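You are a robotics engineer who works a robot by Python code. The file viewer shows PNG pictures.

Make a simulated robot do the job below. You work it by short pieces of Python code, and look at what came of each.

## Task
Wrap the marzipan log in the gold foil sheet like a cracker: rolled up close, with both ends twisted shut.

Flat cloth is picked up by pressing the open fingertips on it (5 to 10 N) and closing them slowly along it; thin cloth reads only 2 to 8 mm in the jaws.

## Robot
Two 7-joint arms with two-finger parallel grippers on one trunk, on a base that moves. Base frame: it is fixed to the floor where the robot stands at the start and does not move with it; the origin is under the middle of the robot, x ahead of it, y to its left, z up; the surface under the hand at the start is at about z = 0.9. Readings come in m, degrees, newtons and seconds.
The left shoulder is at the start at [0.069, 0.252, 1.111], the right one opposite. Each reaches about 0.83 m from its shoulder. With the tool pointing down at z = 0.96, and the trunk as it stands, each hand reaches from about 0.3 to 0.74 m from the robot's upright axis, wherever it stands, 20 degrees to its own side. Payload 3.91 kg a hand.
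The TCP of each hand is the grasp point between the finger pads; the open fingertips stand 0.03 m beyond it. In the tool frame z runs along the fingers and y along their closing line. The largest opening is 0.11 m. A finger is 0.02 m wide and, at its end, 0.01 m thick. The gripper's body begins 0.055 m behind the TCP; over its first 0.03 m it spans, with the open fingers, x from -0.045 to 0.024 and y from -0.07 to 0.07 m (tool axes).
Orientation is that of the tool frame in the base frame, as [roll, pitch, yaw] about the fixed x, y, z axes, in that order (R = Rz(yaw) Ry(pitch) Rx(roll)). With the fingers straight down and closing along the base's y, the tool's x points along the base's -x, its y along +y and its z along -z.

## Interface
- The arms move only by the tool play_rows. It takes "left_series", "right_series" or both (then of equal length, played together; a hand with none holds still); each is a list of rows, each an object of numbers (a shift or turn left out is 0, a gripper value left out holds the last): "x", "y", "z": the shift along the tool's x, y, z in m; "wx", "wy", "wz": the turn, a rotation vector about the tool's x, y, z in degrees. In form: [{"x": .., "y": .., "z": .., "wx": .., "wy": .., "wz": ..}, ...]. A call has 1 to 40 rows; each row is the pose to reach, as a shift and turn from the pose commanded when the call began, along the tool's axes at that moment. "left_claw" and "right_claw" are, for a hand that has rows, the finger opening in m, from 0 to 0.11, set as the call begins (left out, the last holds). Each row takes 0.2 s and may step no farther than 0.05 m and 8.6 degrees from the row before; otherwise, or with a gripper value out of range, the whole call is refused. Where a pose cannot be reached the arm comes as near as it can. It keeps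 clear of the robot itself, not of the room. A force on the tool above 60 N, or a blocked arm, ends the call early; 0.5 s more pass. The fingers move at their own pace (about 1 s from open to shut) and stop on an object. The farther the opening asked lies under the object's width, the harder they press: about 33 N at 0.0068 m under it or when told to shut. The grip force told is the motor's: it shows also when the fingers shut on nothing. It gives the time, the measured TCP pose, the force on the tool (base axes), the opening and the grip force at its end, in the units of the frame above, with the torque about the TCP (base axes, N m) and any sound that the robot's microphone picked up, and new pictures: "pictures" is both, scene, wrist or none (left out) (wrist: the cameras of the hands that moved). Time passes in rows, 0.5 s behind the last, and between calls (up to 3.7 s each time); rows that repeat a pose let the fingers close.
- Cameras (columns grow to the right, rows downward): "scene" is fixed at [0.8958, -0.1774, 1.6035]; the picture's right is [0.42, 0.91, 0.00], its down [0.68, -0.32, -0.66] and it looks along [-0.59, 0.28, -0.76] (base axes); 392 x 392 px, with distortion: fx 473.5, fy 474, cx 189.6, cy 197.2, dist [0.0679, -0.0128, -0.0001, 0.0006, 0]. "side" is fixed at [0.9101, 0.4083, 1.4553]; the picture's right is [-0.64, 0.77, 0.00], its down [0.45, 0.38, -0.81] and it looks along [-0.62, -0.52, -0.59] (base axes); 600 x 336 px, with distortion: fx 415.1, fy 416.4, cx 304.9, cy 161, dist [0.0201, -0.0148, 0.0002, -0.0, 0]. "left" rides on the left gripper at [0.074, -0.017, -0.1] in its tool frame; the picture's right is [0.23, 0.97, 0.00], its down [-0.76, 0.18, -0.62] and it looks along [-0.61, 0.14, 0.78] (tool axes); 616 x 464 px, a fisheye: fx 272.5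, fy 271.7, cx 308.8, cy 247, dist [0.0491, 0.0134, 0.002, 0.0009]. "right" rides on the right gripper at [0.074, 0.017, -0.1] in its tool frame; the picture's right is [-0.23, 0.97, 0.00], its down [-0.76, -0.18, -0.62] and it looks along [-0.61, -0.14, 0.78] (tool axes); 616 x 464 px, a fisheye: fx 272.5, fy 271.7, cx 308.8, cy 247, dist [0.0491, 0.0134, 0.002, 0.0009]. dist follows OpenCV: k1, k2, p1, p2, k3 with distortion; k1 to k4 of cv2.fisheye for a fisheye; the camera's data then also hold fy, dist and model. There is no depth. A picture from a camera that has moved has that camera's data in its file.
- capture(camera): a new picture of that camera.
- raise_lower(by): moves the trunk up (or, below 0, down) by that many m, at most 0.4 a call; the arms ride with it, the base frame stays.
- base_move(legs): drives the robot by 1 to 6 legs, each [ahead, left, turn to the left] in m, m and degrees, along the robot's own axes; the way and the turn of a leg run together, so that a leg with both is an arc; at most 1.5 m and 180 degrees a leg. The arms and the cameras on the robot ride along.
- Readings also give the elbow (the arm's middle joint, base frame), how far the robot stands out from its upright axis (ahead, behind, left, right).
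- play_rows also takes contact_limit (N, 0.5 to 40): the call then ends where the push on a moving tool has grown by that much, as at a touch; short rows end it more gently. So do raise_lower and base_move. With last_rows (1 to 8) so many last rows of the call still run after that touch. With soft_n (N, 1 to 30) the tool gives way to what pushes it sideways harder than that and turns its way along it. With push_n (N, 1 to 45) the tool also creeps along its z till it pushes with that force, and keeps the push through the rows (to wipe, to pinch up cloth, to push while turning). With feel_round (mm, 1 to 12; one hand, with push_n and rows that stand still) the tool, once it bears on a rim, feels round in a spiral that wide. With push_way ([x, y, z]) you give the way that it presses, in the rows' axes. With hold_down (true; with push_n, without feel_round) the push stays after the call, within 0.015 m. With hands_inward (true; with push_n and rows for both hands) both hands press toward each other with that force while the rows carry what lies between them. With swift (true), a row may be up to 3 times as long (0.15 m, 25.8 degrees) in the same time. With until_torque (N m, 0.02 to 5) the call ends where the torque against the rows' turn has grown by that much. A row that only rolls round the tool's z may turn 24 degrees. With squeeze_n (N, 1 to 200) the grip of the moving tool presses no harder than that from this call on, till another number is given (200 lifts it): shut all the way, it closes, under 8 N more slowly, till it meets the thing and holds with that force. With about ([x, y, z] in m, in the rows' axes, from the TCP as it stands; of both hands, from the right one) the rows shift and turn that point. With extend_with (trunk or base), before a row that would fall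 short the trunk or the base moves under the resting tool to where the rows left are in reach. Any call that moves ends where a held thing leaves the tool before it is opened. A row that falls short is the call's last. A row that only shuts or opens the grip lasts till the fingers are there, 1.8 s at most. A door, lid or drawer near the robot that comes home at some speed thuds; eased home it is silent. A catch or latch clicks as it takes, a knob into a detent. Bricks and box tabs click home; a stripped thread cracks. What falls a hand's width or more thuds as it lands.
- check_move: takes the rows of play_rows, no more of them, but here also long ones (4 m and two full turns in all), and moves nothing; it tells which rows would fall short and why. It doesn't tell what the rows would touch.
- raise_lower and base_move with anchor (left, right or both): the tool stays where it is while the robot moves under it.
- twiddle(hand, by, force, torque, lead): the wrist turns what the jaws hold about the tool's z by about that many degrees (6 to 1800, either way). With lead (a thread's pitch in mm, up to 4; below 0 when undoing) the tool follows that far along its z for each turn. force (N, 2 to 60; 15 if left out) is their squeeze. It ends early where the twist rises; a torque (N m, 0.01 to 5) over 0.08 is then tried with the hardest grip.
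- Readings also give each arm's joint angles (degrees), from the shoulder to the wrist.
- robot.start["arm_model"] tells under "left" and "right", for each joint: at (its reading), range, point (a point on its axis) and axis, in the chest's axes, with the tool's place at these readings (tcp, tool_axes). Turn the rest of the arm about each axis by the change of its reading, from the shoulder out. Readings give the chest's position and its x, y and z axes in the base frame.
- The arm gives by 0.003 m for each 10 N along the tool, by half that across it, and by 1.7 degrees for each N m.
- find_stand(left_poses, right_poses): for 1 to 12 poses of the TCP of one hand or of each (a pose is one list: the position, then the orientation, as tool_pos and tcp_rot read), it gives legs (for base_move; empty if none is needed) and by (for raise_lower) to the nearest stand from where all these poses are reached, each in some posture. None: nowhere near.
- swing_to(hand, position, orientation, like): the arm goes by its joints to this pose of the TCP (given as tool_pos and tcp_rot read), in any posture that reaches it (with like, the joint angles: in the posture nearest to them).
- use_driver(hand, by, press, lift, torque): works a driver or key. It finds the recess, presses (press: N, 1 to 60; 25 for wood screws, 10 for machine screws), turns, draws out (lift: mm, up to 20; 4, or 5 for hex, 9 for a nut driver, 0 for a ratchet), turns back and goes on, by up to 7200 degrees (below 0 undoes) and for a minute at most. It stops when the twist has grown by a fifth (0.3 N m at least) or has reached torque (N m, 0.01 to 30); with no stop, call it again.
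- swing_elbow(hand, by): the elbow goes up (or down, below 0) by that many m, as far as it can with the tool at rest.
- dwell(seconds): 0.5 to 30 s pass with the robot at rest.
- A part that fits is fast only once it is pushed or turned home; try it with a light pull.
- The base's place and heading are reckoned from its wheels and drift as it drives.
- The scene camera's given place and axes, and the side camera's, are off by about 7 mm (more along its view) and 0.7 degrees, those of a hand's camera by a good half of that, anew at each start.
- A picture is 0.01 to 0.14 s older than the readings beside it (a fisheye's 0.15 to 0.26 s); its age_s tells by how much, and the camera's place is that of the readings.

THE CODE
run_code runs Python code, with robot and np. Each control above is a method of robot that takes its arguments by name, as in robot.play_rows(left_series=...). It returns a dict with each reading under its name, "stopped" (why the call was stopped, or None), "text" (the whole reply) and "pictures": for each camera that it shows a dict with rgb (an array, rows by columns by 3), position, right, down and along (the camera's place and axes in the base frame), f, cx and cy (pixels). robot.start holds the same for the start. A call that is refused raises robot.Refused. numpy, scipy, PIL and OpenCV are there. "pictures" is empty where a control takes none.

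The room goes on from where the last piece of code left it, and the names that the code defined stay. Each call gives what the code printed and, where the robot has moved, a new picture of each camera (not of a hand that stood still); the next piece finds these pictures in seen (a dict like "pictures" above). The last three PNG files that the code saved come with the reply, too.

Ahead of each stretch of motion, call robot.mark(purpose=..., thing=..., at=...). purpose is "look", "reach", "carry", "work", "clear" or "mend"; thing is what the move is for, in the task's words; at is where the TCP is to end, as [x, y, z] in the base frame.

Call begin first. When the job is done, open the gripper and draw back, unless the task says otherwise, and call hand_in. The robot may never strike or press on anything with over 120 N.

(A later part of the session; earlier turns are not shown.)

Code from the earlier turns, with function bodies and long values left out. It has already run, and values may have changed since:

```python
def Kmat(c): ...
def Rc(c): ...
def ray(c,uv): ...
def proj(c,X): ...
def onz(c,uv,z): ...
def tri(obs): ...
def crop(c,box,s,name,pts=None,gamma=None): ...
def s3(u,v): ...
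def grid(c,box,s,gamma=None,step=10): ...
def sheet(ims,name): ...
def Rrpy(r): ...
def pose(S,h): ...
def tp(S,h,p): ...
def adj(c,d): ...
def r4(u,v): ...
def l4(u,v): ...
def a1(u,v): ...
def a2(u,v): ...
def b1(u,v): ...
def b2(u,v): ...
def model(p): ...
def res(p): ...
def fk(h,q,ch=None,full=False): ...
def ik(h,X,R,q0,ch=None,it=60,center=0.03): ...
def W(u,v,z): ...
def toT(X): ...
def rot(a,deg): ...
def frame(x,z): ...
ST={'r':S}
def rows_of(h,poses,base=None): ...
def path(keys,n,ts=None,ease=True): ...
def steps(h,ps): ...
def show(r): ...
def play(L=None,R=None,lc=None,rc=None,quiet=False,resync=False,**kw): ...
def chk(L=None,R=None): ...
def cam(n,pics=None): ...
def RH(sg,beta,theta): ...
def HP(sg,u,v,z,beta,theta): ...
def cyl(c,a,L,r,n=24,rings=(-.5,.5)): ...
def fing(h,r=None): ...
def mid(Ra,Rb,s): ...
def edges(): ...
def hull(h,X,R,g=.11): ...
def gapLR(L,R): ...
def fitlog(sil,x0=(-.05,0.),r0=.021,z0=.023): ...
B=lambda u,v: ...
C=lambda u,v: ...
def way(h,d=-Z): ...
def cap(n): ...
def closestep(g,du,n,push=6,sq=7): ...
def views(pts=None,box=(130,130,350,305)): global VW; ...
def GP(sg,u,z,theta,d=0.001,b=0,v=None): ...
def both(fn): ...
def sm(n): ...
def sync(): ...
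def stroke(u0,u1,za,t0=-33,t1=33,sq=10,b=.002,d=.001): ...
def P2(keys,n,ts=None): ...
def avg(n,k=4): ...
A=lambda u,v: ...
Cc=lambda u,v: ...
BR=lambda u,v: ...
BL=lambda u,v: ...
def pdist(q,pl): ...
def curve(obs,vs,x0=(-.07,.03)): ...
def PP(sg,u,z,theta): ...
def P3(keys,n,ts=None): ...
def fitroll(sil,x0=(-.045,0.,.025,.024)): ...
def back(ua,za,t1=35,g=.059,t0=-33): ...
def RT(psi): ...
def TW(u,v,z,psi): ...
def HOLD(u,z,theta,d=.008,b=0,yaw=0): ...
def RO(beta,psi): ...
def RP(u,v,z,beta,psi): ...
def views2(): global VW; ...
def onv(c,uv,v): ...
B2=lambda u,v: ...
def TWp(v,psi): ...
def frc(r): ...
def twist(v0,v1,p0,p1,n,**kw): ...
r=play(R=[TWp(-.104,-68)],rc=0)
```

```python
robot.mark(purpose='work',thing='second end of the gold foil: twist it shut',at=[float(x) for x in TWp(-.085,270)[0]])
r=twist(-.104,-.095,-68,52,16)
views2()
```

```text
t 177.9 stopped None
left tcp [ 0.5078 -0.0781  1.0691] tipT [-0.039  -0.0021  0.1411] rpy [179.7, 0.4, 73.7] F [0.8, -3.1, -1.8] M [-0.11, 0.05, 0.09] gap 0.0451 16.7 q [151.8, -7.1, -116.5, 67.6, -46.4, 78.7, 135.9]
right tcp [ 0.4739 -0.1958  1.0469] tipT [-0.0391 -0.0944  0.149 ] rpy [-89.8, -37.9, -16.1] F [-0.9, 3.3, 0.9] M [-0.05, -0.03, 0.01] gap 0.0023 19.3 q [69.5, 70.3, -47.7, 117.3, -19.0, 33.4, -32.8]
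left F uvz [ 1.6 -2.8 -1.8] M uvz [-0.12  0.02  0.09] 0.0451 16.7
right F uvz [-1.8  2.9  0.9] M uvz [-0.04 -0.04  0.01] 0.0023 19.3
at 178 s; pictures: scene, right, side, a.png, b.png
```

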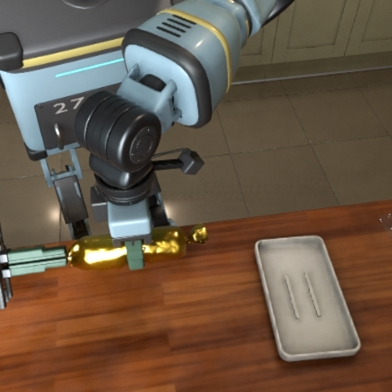

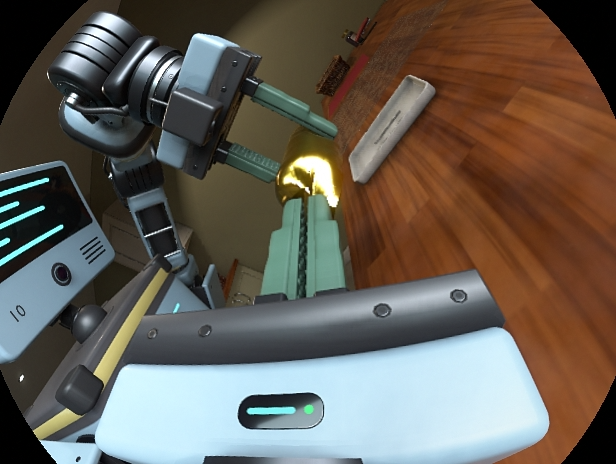

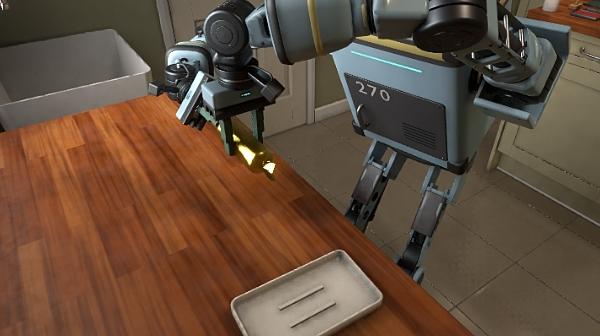

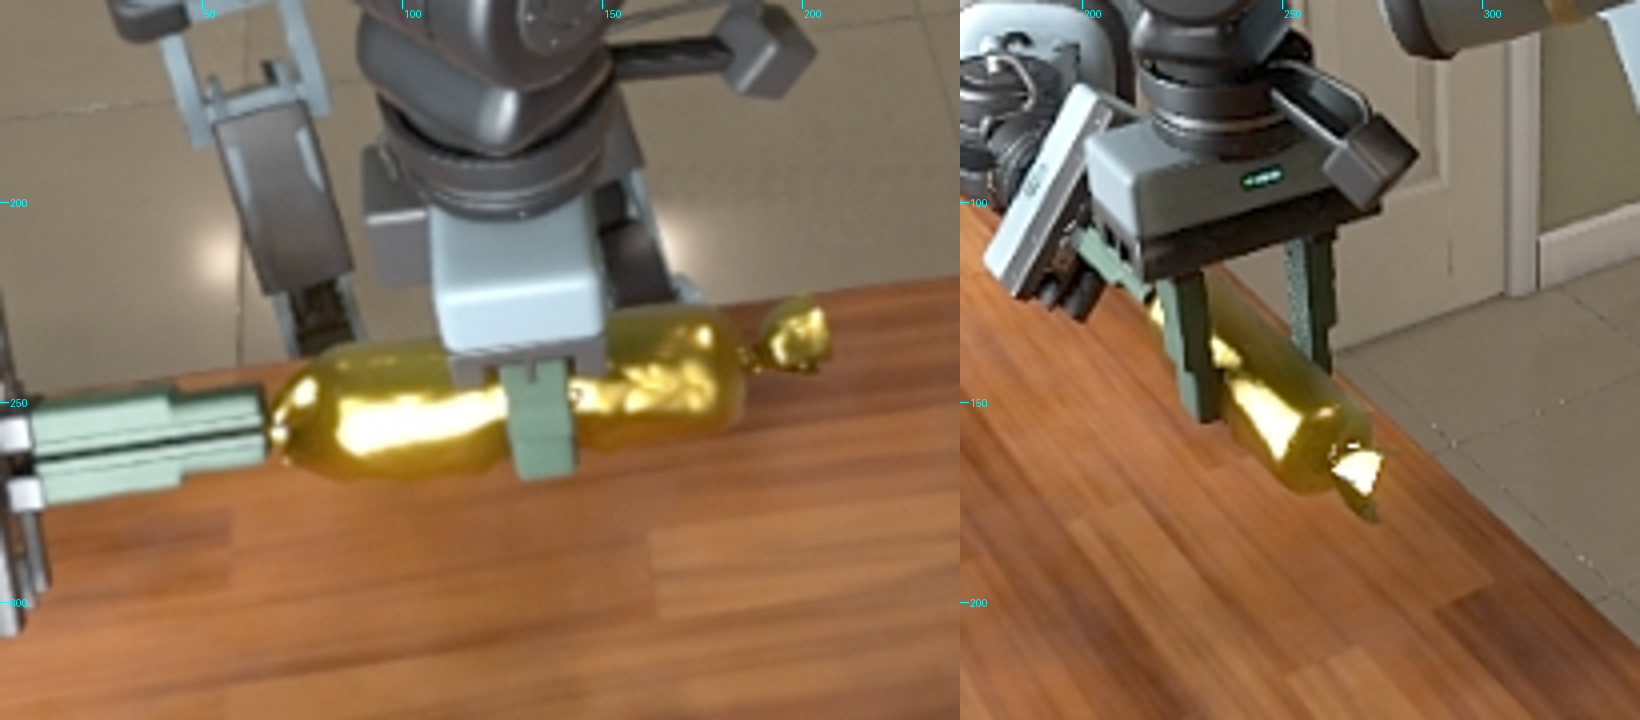

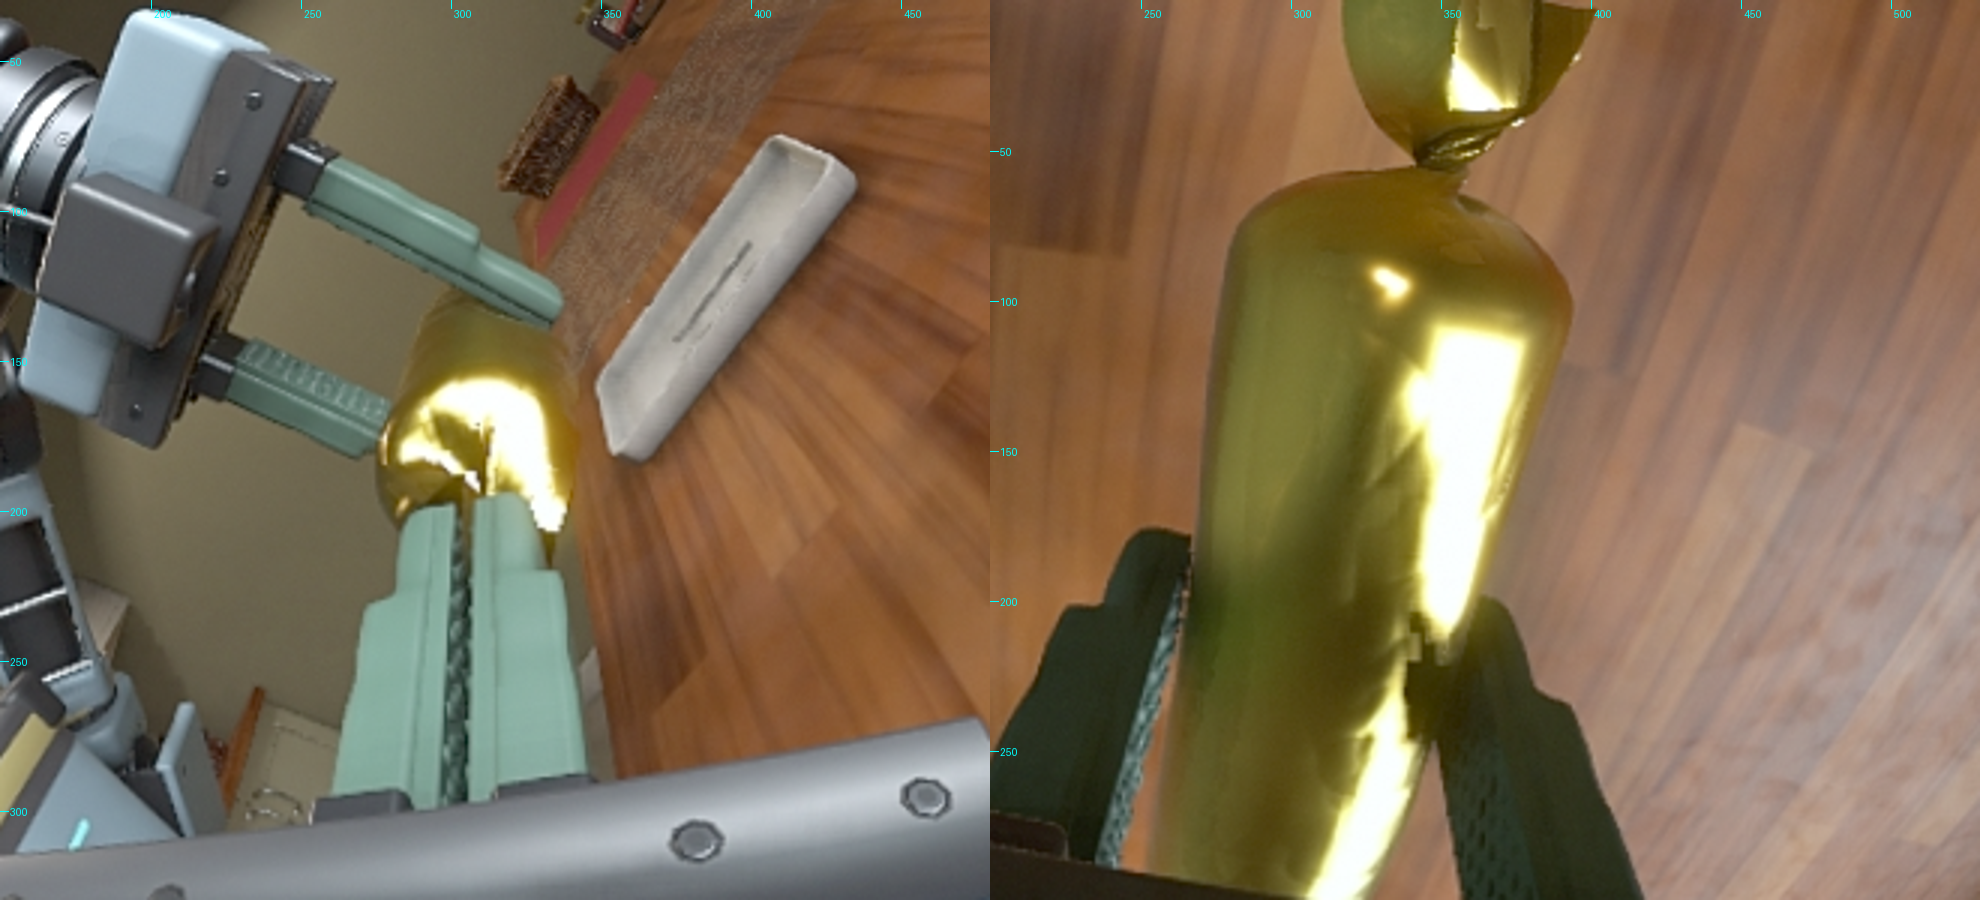

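```python
r=twist(-.095,-.088,52,172,16)
views2()
```

```text
t 181.5 stopped None
left tcp [ 0.5079 -0.0775  1.0688] tipT [-0.039  -0.0014  0.1408] rpy [179.6, 0.2, 73.6] F [-0.9, -0.9, -2.3] M [0.02, 0.03, 0.03] gap 0.045 15.6 q [151.7, -7.1, -116.6, 67.7, -46.5, 78.7, 135.8]
right tcp [ 0.4744 -0.1905  1.0474] tipT [-0.04   -0.0891  0.1495] rpy [-88.5, 82.3, -14.6] F [0.3, 1.1, -0.1] M [-0.01, -0.05, 0.01] gap 0.0023 20.1 q [92.5, 73.3, -75.1, 117.4, -1.8, 30.8, 72.1]
left F uvz [-0.6 -1.1 -2.3] M uvz [0.01 0.03 0.03] 0.045 15.6
right F uvz [-0.   1.1 -0.1] M uvz [ 0.   -0.05  0.01] 0.0023 20.1
at 182 s; pictures: scene, right, side, a.png, b.png
```

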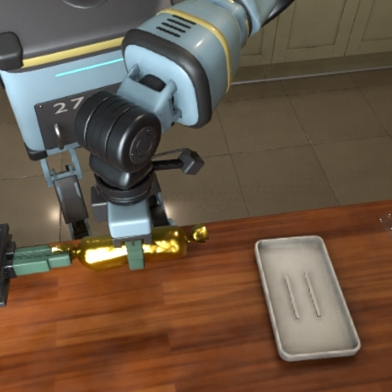

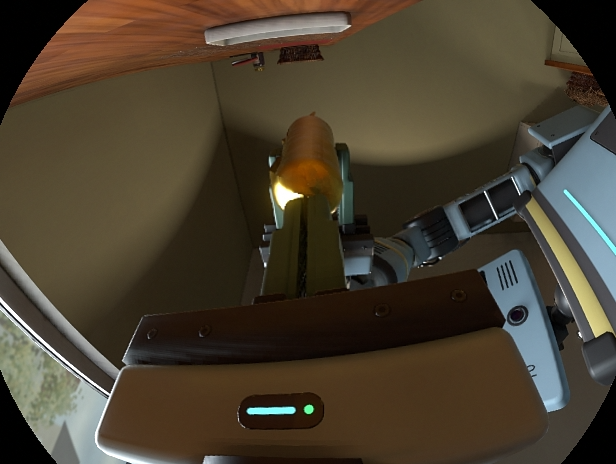

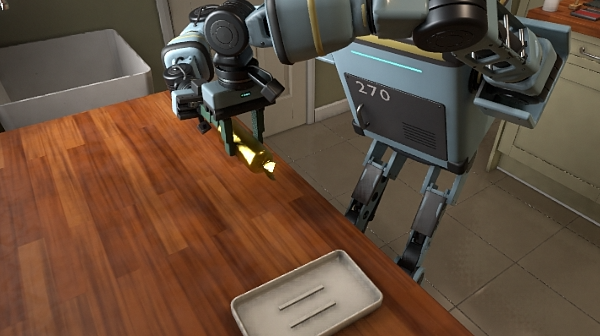

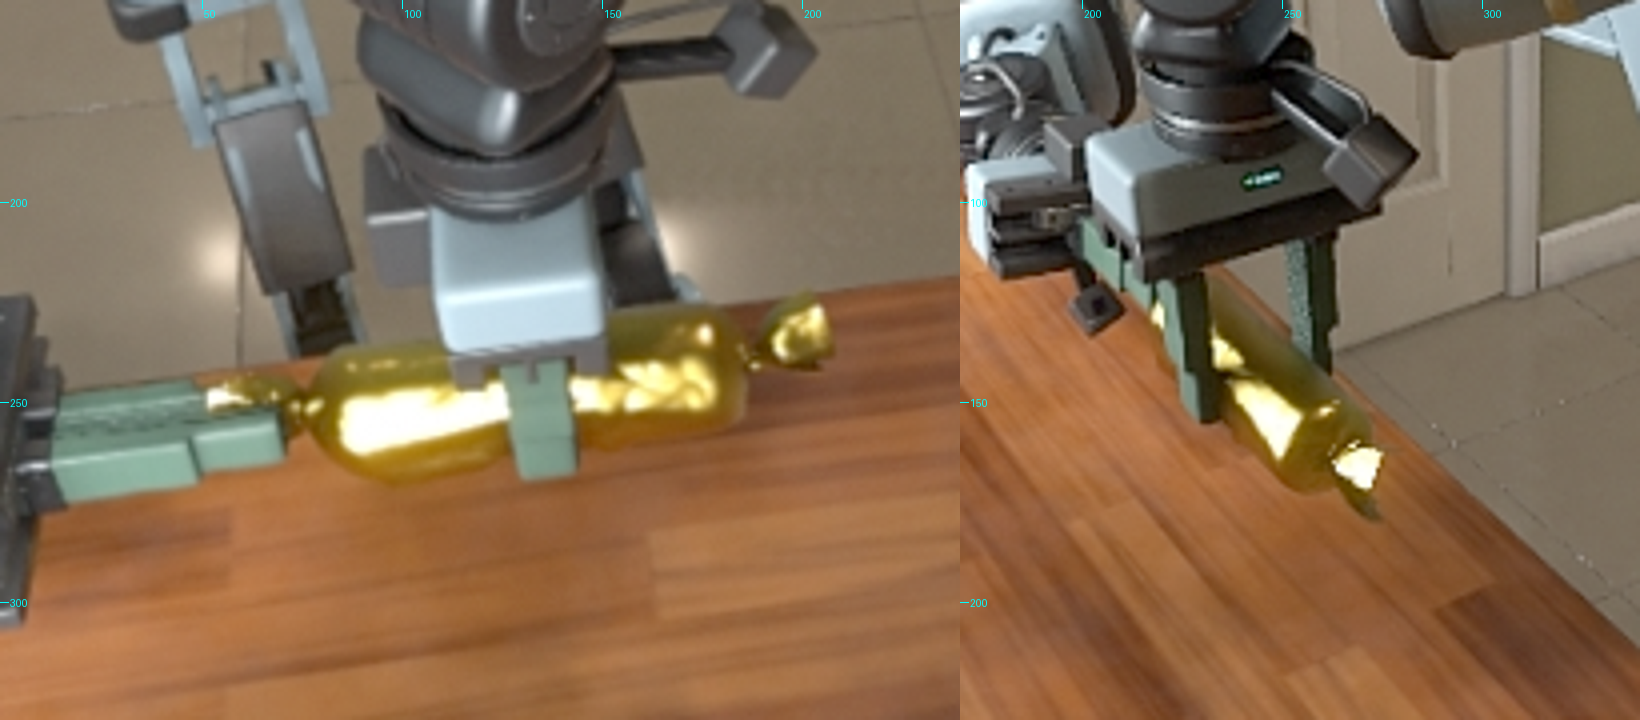

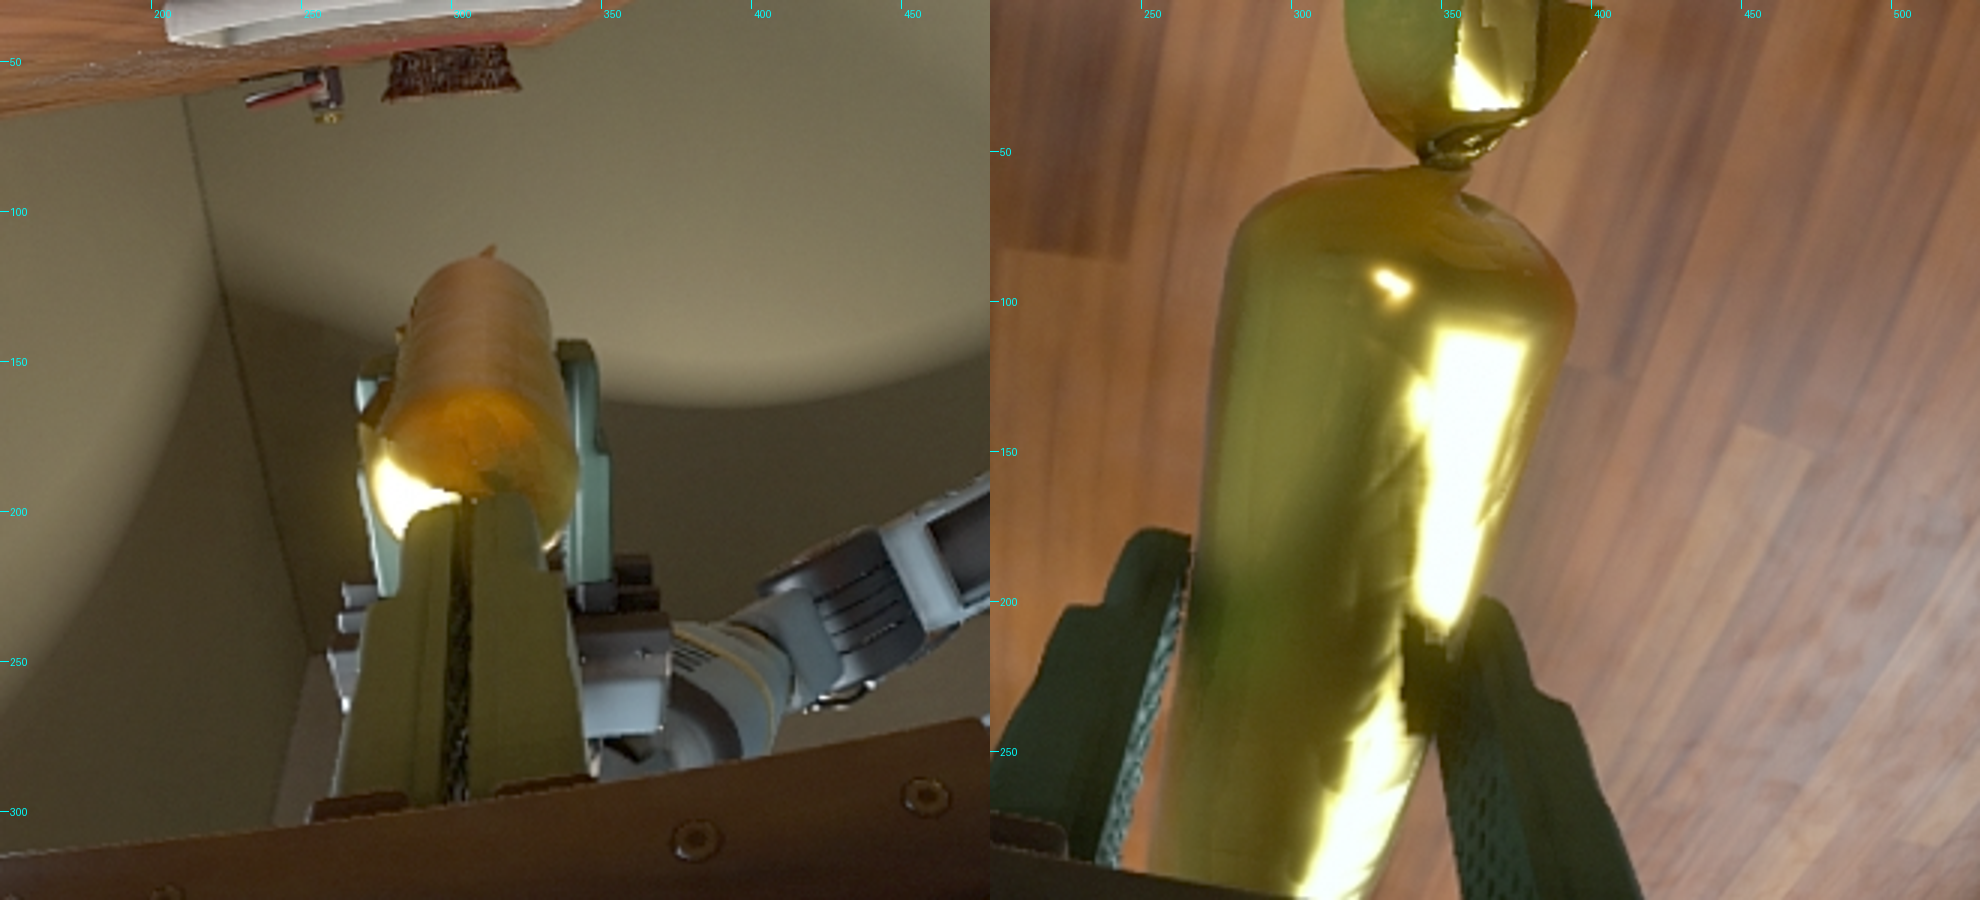

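```python
print(ST['r']['right_elbow'])
s=np.arange(1,14)/13; s=.7*s+.3*(3*s**2-2*s**3)
c=chk(R=[TWp(-.088+.003*x,172+96*x) for x in s])
r=twist(-.088,-.085,172,268,13)
print(r['right_elbow'])
views2()
```

```text
[0.181, -0.5593, 1.0783]
every row is in reach
t 184.7 stopped None
left tcp [ 0.5074 -0.0765  1.0692] tipT [-0.0399 -0.0005  0.1412] rpy [179.8, 0.1, 73.8] F [-1.3, -0.5, -2.2] M [0.02, 0.05, -0.03] gap 0.045 16.1 q [151.8, -7.1, -116.6, 67.6, -46.4, 78.9, 136.0]
right tcp [ 0.4767 -0.1894  1.049 ] tipT [-0.038  -0.0874  0.1509] rpy [90.2, 2.0, 163.7] F [1.0, 1.3, 0.7] M [-0.03, -0.08, -0.03] gap 0.0023 19.7 q [111.6, 73.3, -96.7, 117.7, 10.3, 30.1, 157.5]
left F uvz [-1.1 -0.8 -2.2] M uvz [ 0.01  0.05 -0.03] 0.045 16.1
right F uvz [0.6 1.5 0.7] M uvz [-0.01 -0.09 -0.03] 0.0023 19.7
[0.1893, -0.5607, 1.1072]
at 185 s; pictures: scene, right, side, a.png, b.png
```

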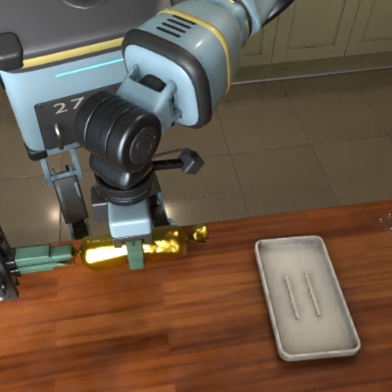

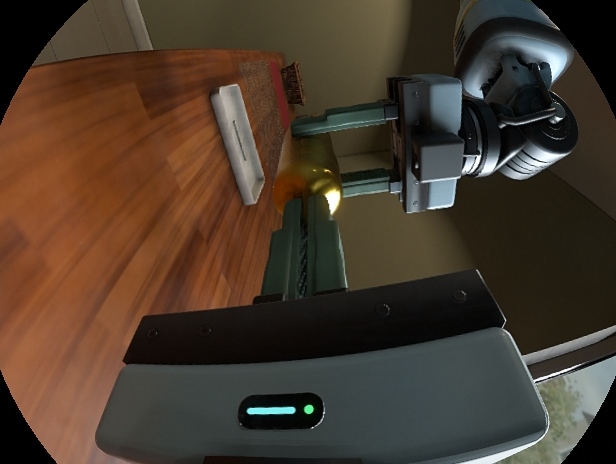

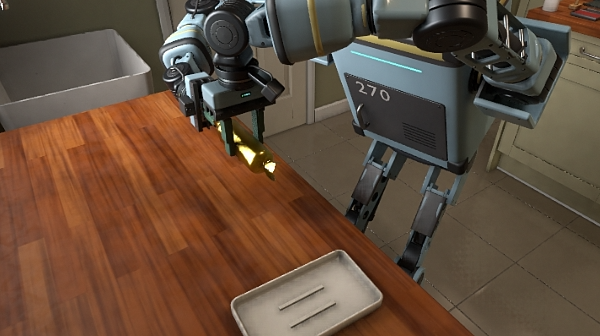

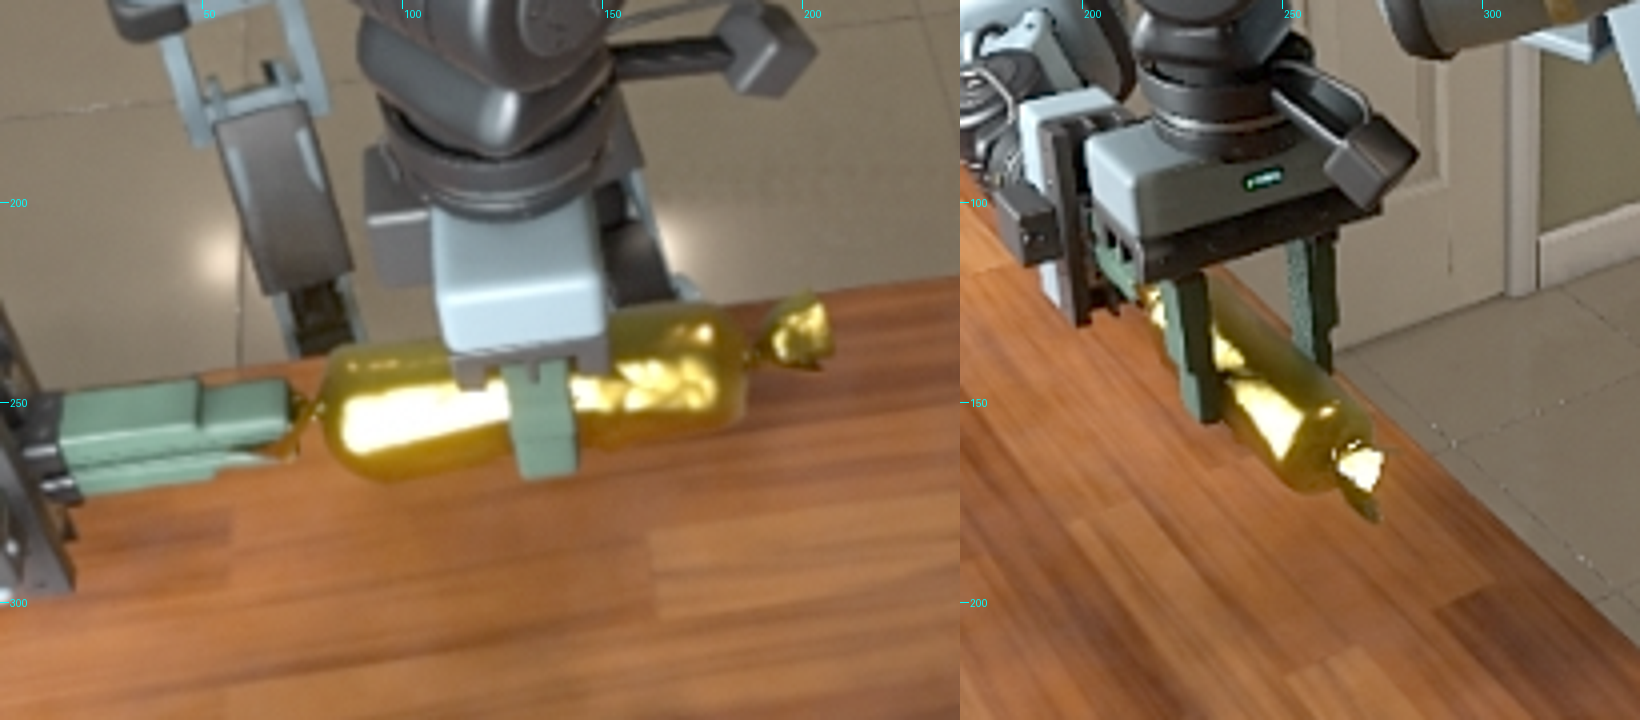

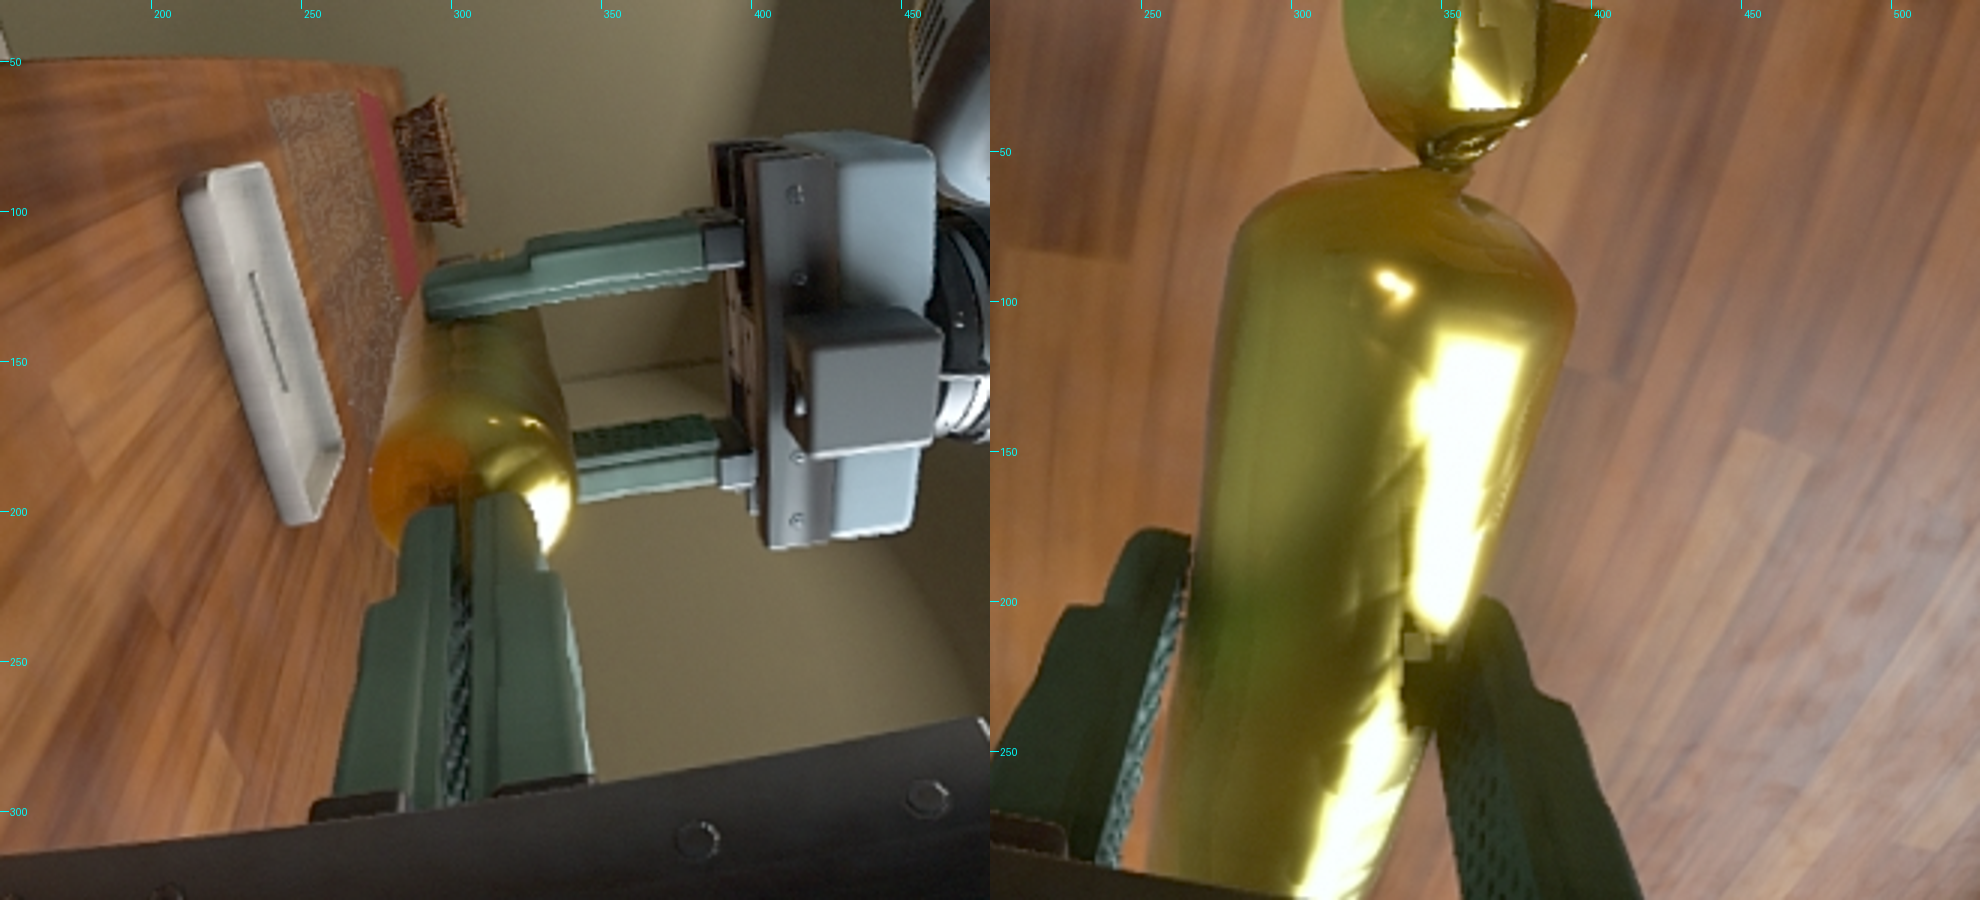

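```python
ps=[TWp(-.085,268)]*2+[TWp(-.085-.115*s,268) for s in sm(7)]
robot.mark(purpose='clear',thing='second twisted end of the gold foil',at=[float(x) for x in ps[-1][0]])
r=play(R=ps,rc=.06); frc(r); print(r['right_elbow'])
views2()
```

```text
t 187.5 stopped None
left tcp [ 0.5076 -0.0764  1.0694] tipT [-0.0396 -0.0004  0.1414] rpy [179.7, 0.2, 73.9] F [-0.3, 0.5, -2.1] M [0.02, -0.01, -0.03] gap 0.045 16.3 q [151.8, -7.0, -116.6, 67.7, -46.4, 78.8, 136.1]
right tcp [ 0.4446 -0.2998  1.0486] tipT [-0.0382 -0.2024  0.1505] rpy [90.2, 1.6, 163.7] F [0.2, -0.7, 0.3] M [0.01, 0.0, -0.01] gap 0.0602 0.0 q [110.7, 87.9, -96.3, 112.8, 5.0, 49.2, 162.3]
left F uvz [-0.4  0.4 -2.1] M uvz [ 0.02 -0.   -0.03] 0.045 16.3
right F uvz [ 0.4 -0.6  0.3] M uvz [ 0.01  0.   -0.01] 0.0602 0.0
[0.1096, -0.5843, 1.1151]
at 189 s; pictures: scene, right, side, a.png, b.png
```

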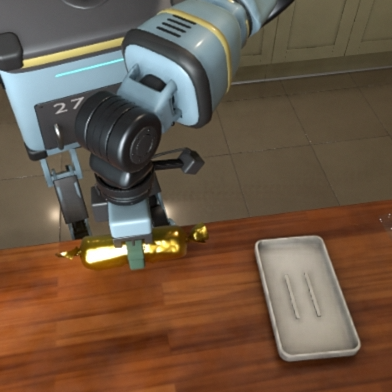

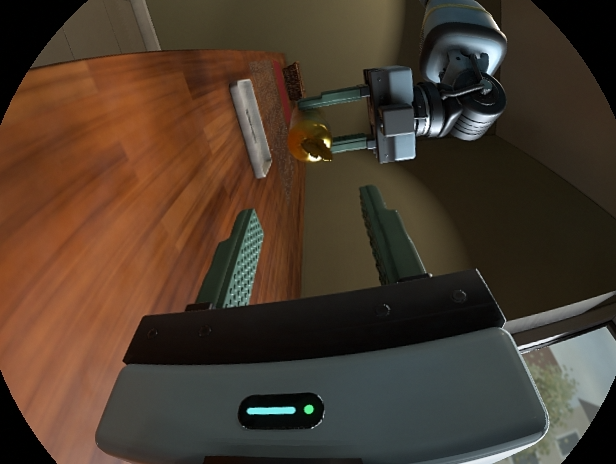

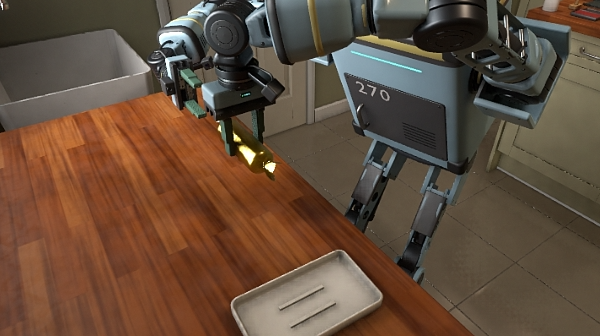

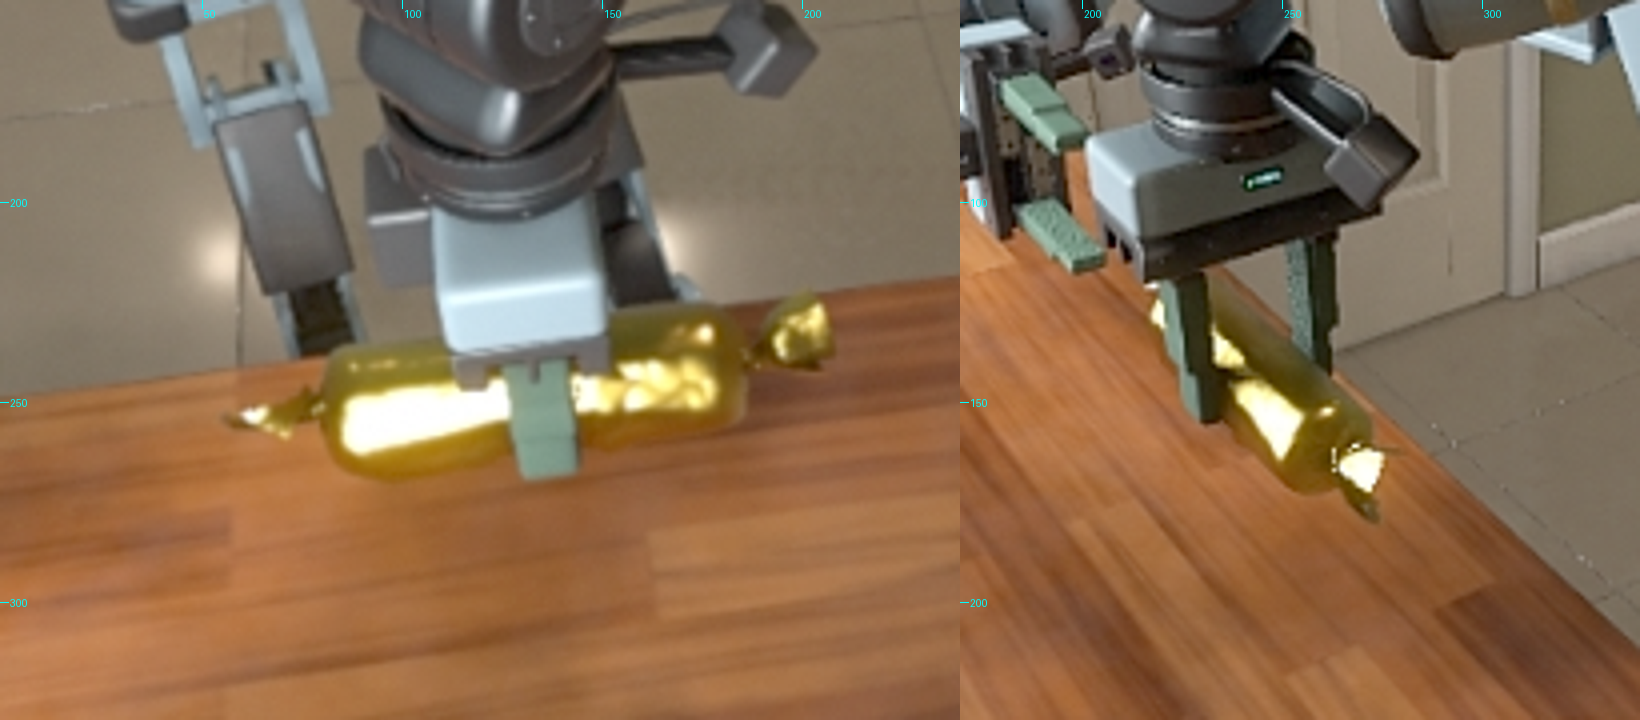

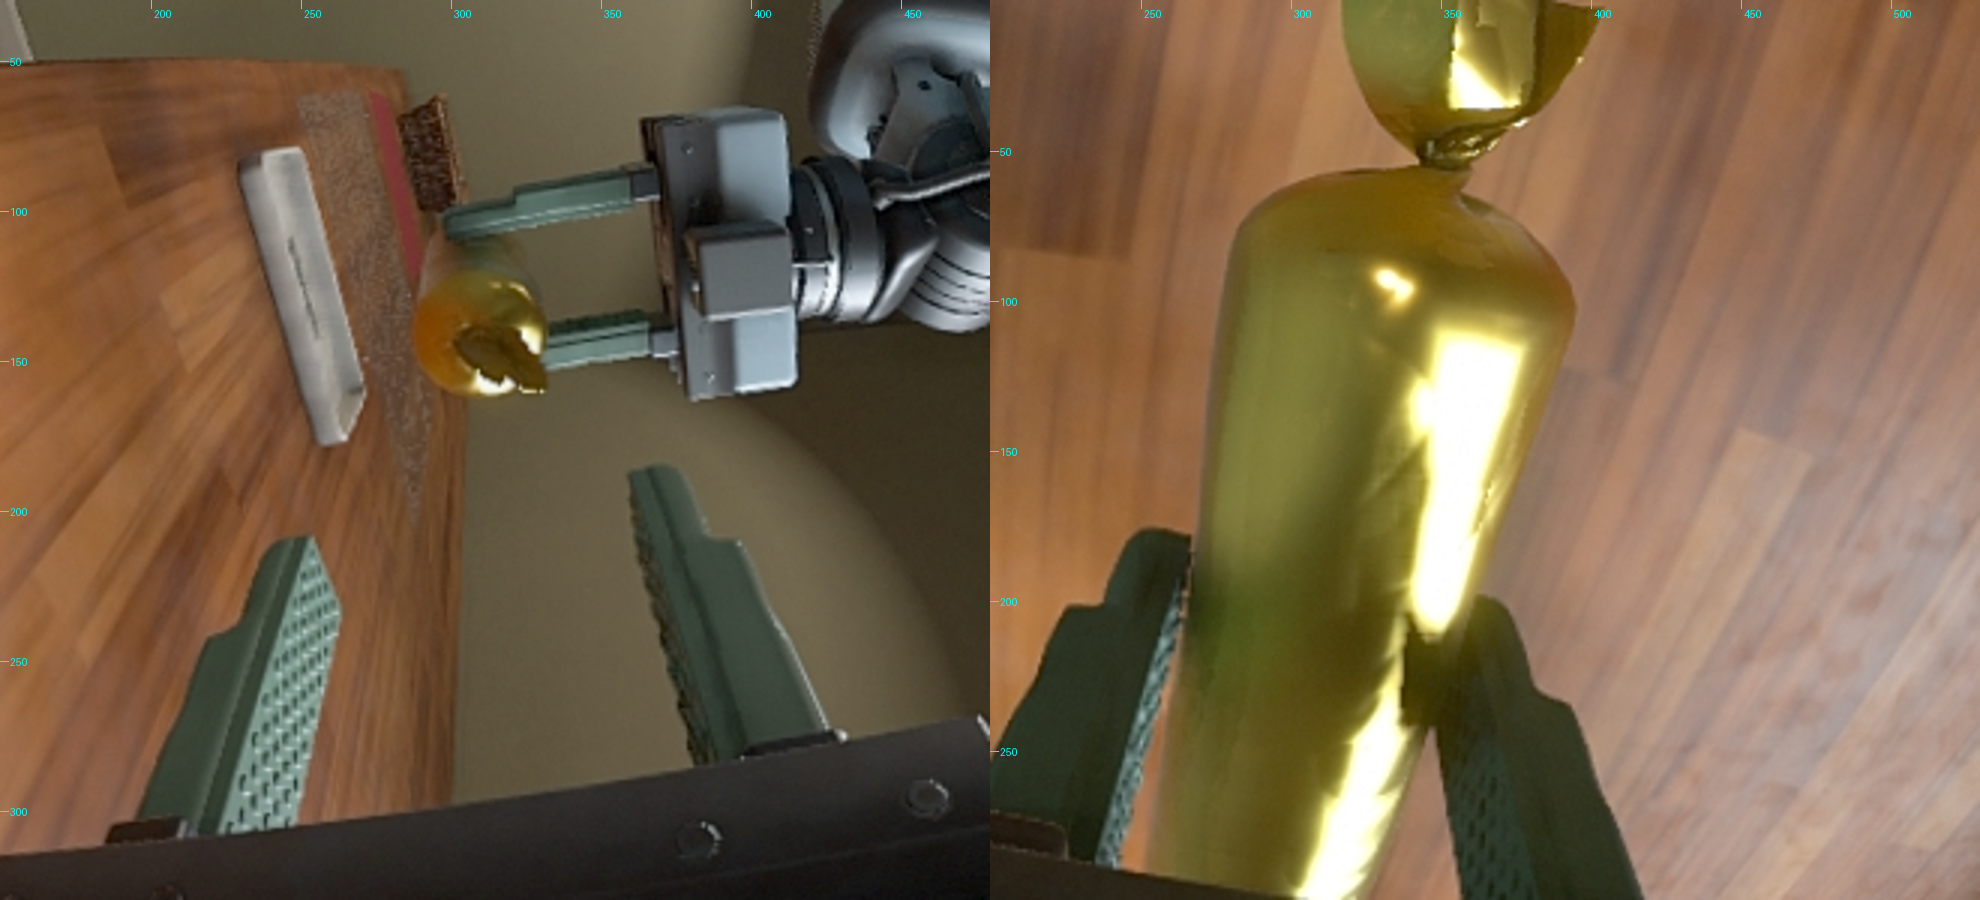

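```python
sheet([grid(VW['scene'],(45,220,115,285),12,.7,10),grid(VW['right'],(280,105,345,170),12,.7,10)],'a.png')
```

```text
at 189 s; pictures: a.png
```

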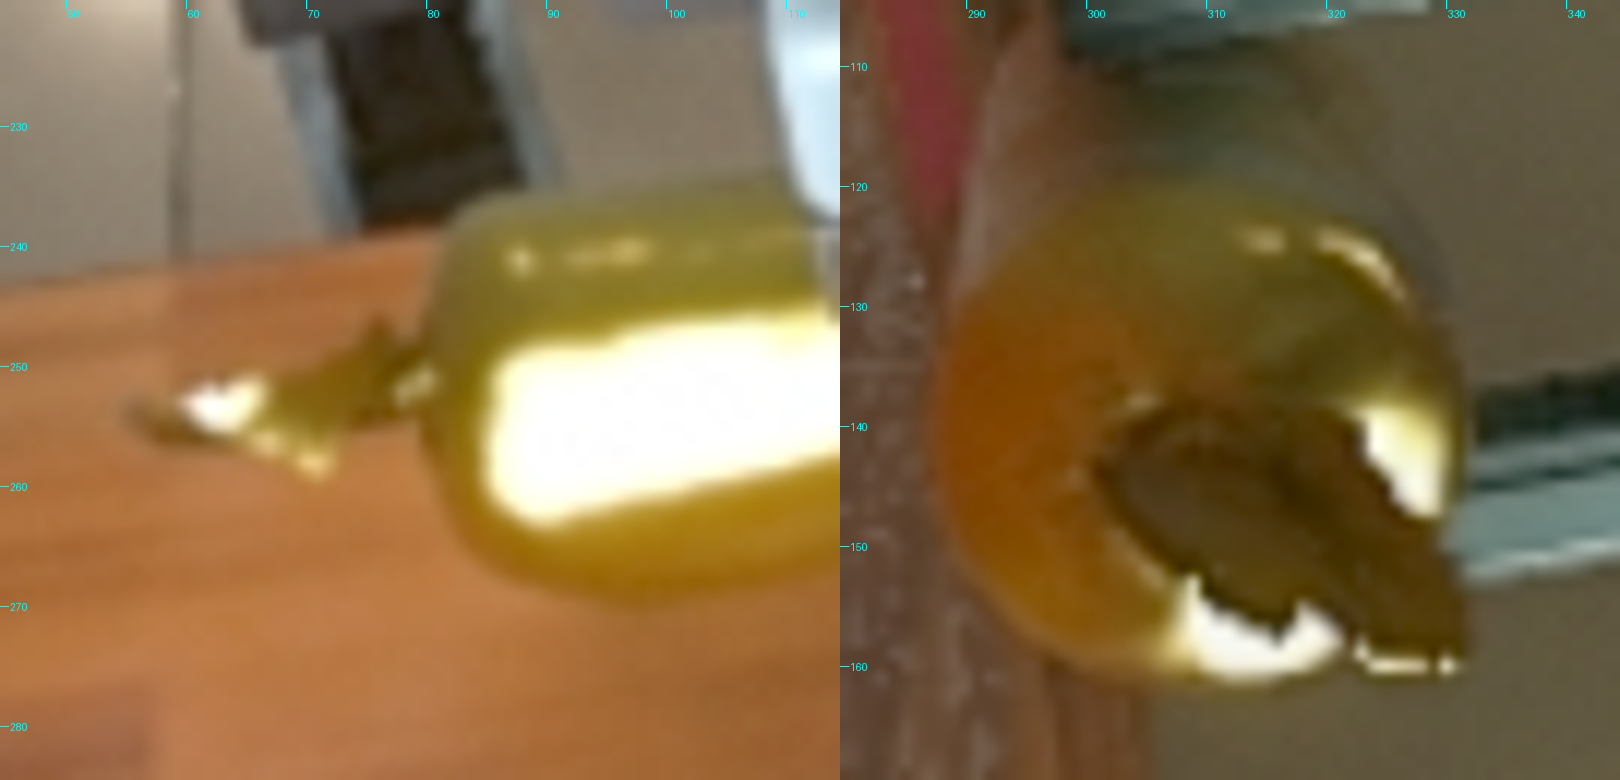

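```python
for a,b in [((55,254),(331,160)),((71,258.5),(300.5,143)),((76,246.5),(300.5,143)),((55,254),(322,159)),((60,254),(331,160)),((71,258.5),(315,158))]:
    X,e=tri([(VW['scene'],np.array(a)),(VW['right'],np.array(b))]); print(a,b,np.round(toT(X),4),e)
for p in [(331,160),(300.5,143),(315,158),(320,138),(309,140)]:
    print(p,[np.round(onv(VW['right'],p,v)[[0,2]],4) for v in (-.075,-.09,-.105)])
for p in [(79,248),(79,254.5),(55,254),(71,258.5),(80,251)]:
    print(p,np.round(onz(VW['scene'],p,.15),4))
```

```text
(55, 254) (331, 160) [-0.0312 -0.1056  0.1673] [array([ 0.1, -0.8]), array([-0.5,  1.1])]
(71, 258.5) (300.5, 143) [-0.0435 -0.0889  0.1407] [array([ 0.6, -3.4]), array([-1.8,  4.8])]
(76, 246.5) (300.5, 143) [-0.0495 -0.083   0.145 ] [array([-0.6,  2.8]), array([ 1.5, -3.9])]
(55, 254) (322, 159) [-0.0352 -0.1074  0.1602] [array([-0., -0.]), array([-0.1,  0.1])]
(60, 254) (331, 160) [-0.0292 -0.0991  0.1676] [array([ 0.1, -0.4]), array([-0.2,  0.5])]
(71, 258.5) (315, 158) [-0.0296 -0.0874  0.1532] [array([ 0. , -0.3]), array([-0.2,  0.4])]
(331, 160) [array([-0.0204,  0.1681]), array([-0.0262,  0.168 ]), array([-0.0319,  0.1678])]
(300.5, 143) [array([-0.0437,  0.142 ]), array([-0.0481,  0.1433]), array([-0.0525,  0.1447])]
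(315, 158) [array([-0.0255,  0.1528]), array([-0.031 ,  0.1535]), array([-0.0364,  0.1543])]
(320, 138) [array([-0.045 ,  0.1614]), array([-0.0493,  0.1616]), array([-0.0537,  0.1619])]
(309, 140) [array([-0.045 ,  0.1506]), array([-0.0494,  0.1515]), array([-0.0537,  0.1524])]
(79, 248) [-0.1959 -0.1112  0.15  ]
(79, 254.5) [-0.168  -0.1194  0.15  ]
(55, 254) [-0.2075 -0.1973  0.15  ]
(71, 258.5) [-0.1635 -0.1503  0.15  ]
(80, 251) [-0.1814 -0.1117  0.15  ]
at 189 s; pictures: none, as the robot has not moved
```

```python
sheet([grid(VW['scene'],(170,210,225,260),12,.7,10),grid(VW['side'],(240,140,295,190),12,.7,10),grid(VW['left'],(290,0,420,110),5,.7,10)],'a.png')
```

```text
at 189 s; pictures: a.png
```

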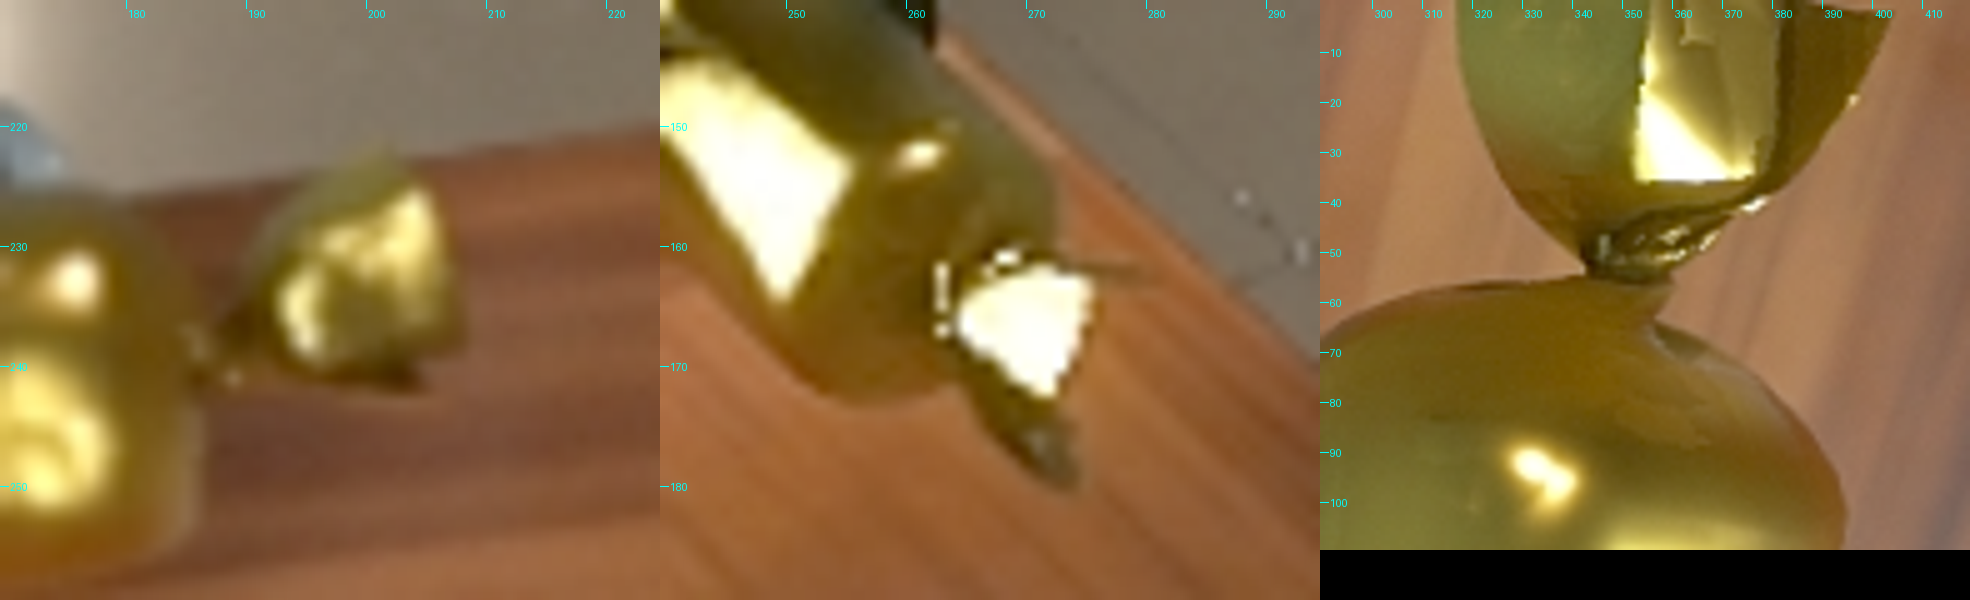

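```python
for obs in ([(VW['scene'],np.array((205,242))),(VW['side'],np.array((274,180.5)))],
            [(VW['scene'],np.array((205,242))),(VW['side'],np.array((274,180.5))),(VW['left'],np.array((403,2)))],
            [(VW['scene'],np.array((208,238))),(VW['side'],np.array((272,172.5)))],
            [(VW['scene'],np.array((202,222))),(VW['side'],np.array((280,162)))]):
    X,e=tri(obs); print(np.round(toT(X),4),e)
ps=[HOLD(-.04,.15+(.036-.15)*s,0,yaw=180) for s in sm(9)]
c=chk(L=ps)
```

```text
[-0.0423  0.1015  0.1312] [array([0. , 0.2]), array([ 0.2, -0.2])]
[-0.0312  0.1044  0.1422] [array([3.6, 1.7]), array([-5.1, -2.2]), array([-20.7,  -9.6])]
[-0.0368  0.1041  0.1505] [array([-0.2, -0.8]), array([-0.4,  0.5])]
[-0.0565  0.0989  0.1616] [array([-0. ,  0.1]), array([ 0.1, -0.1])]
every row is in reach
at 189 s; pictures: scene, side
```

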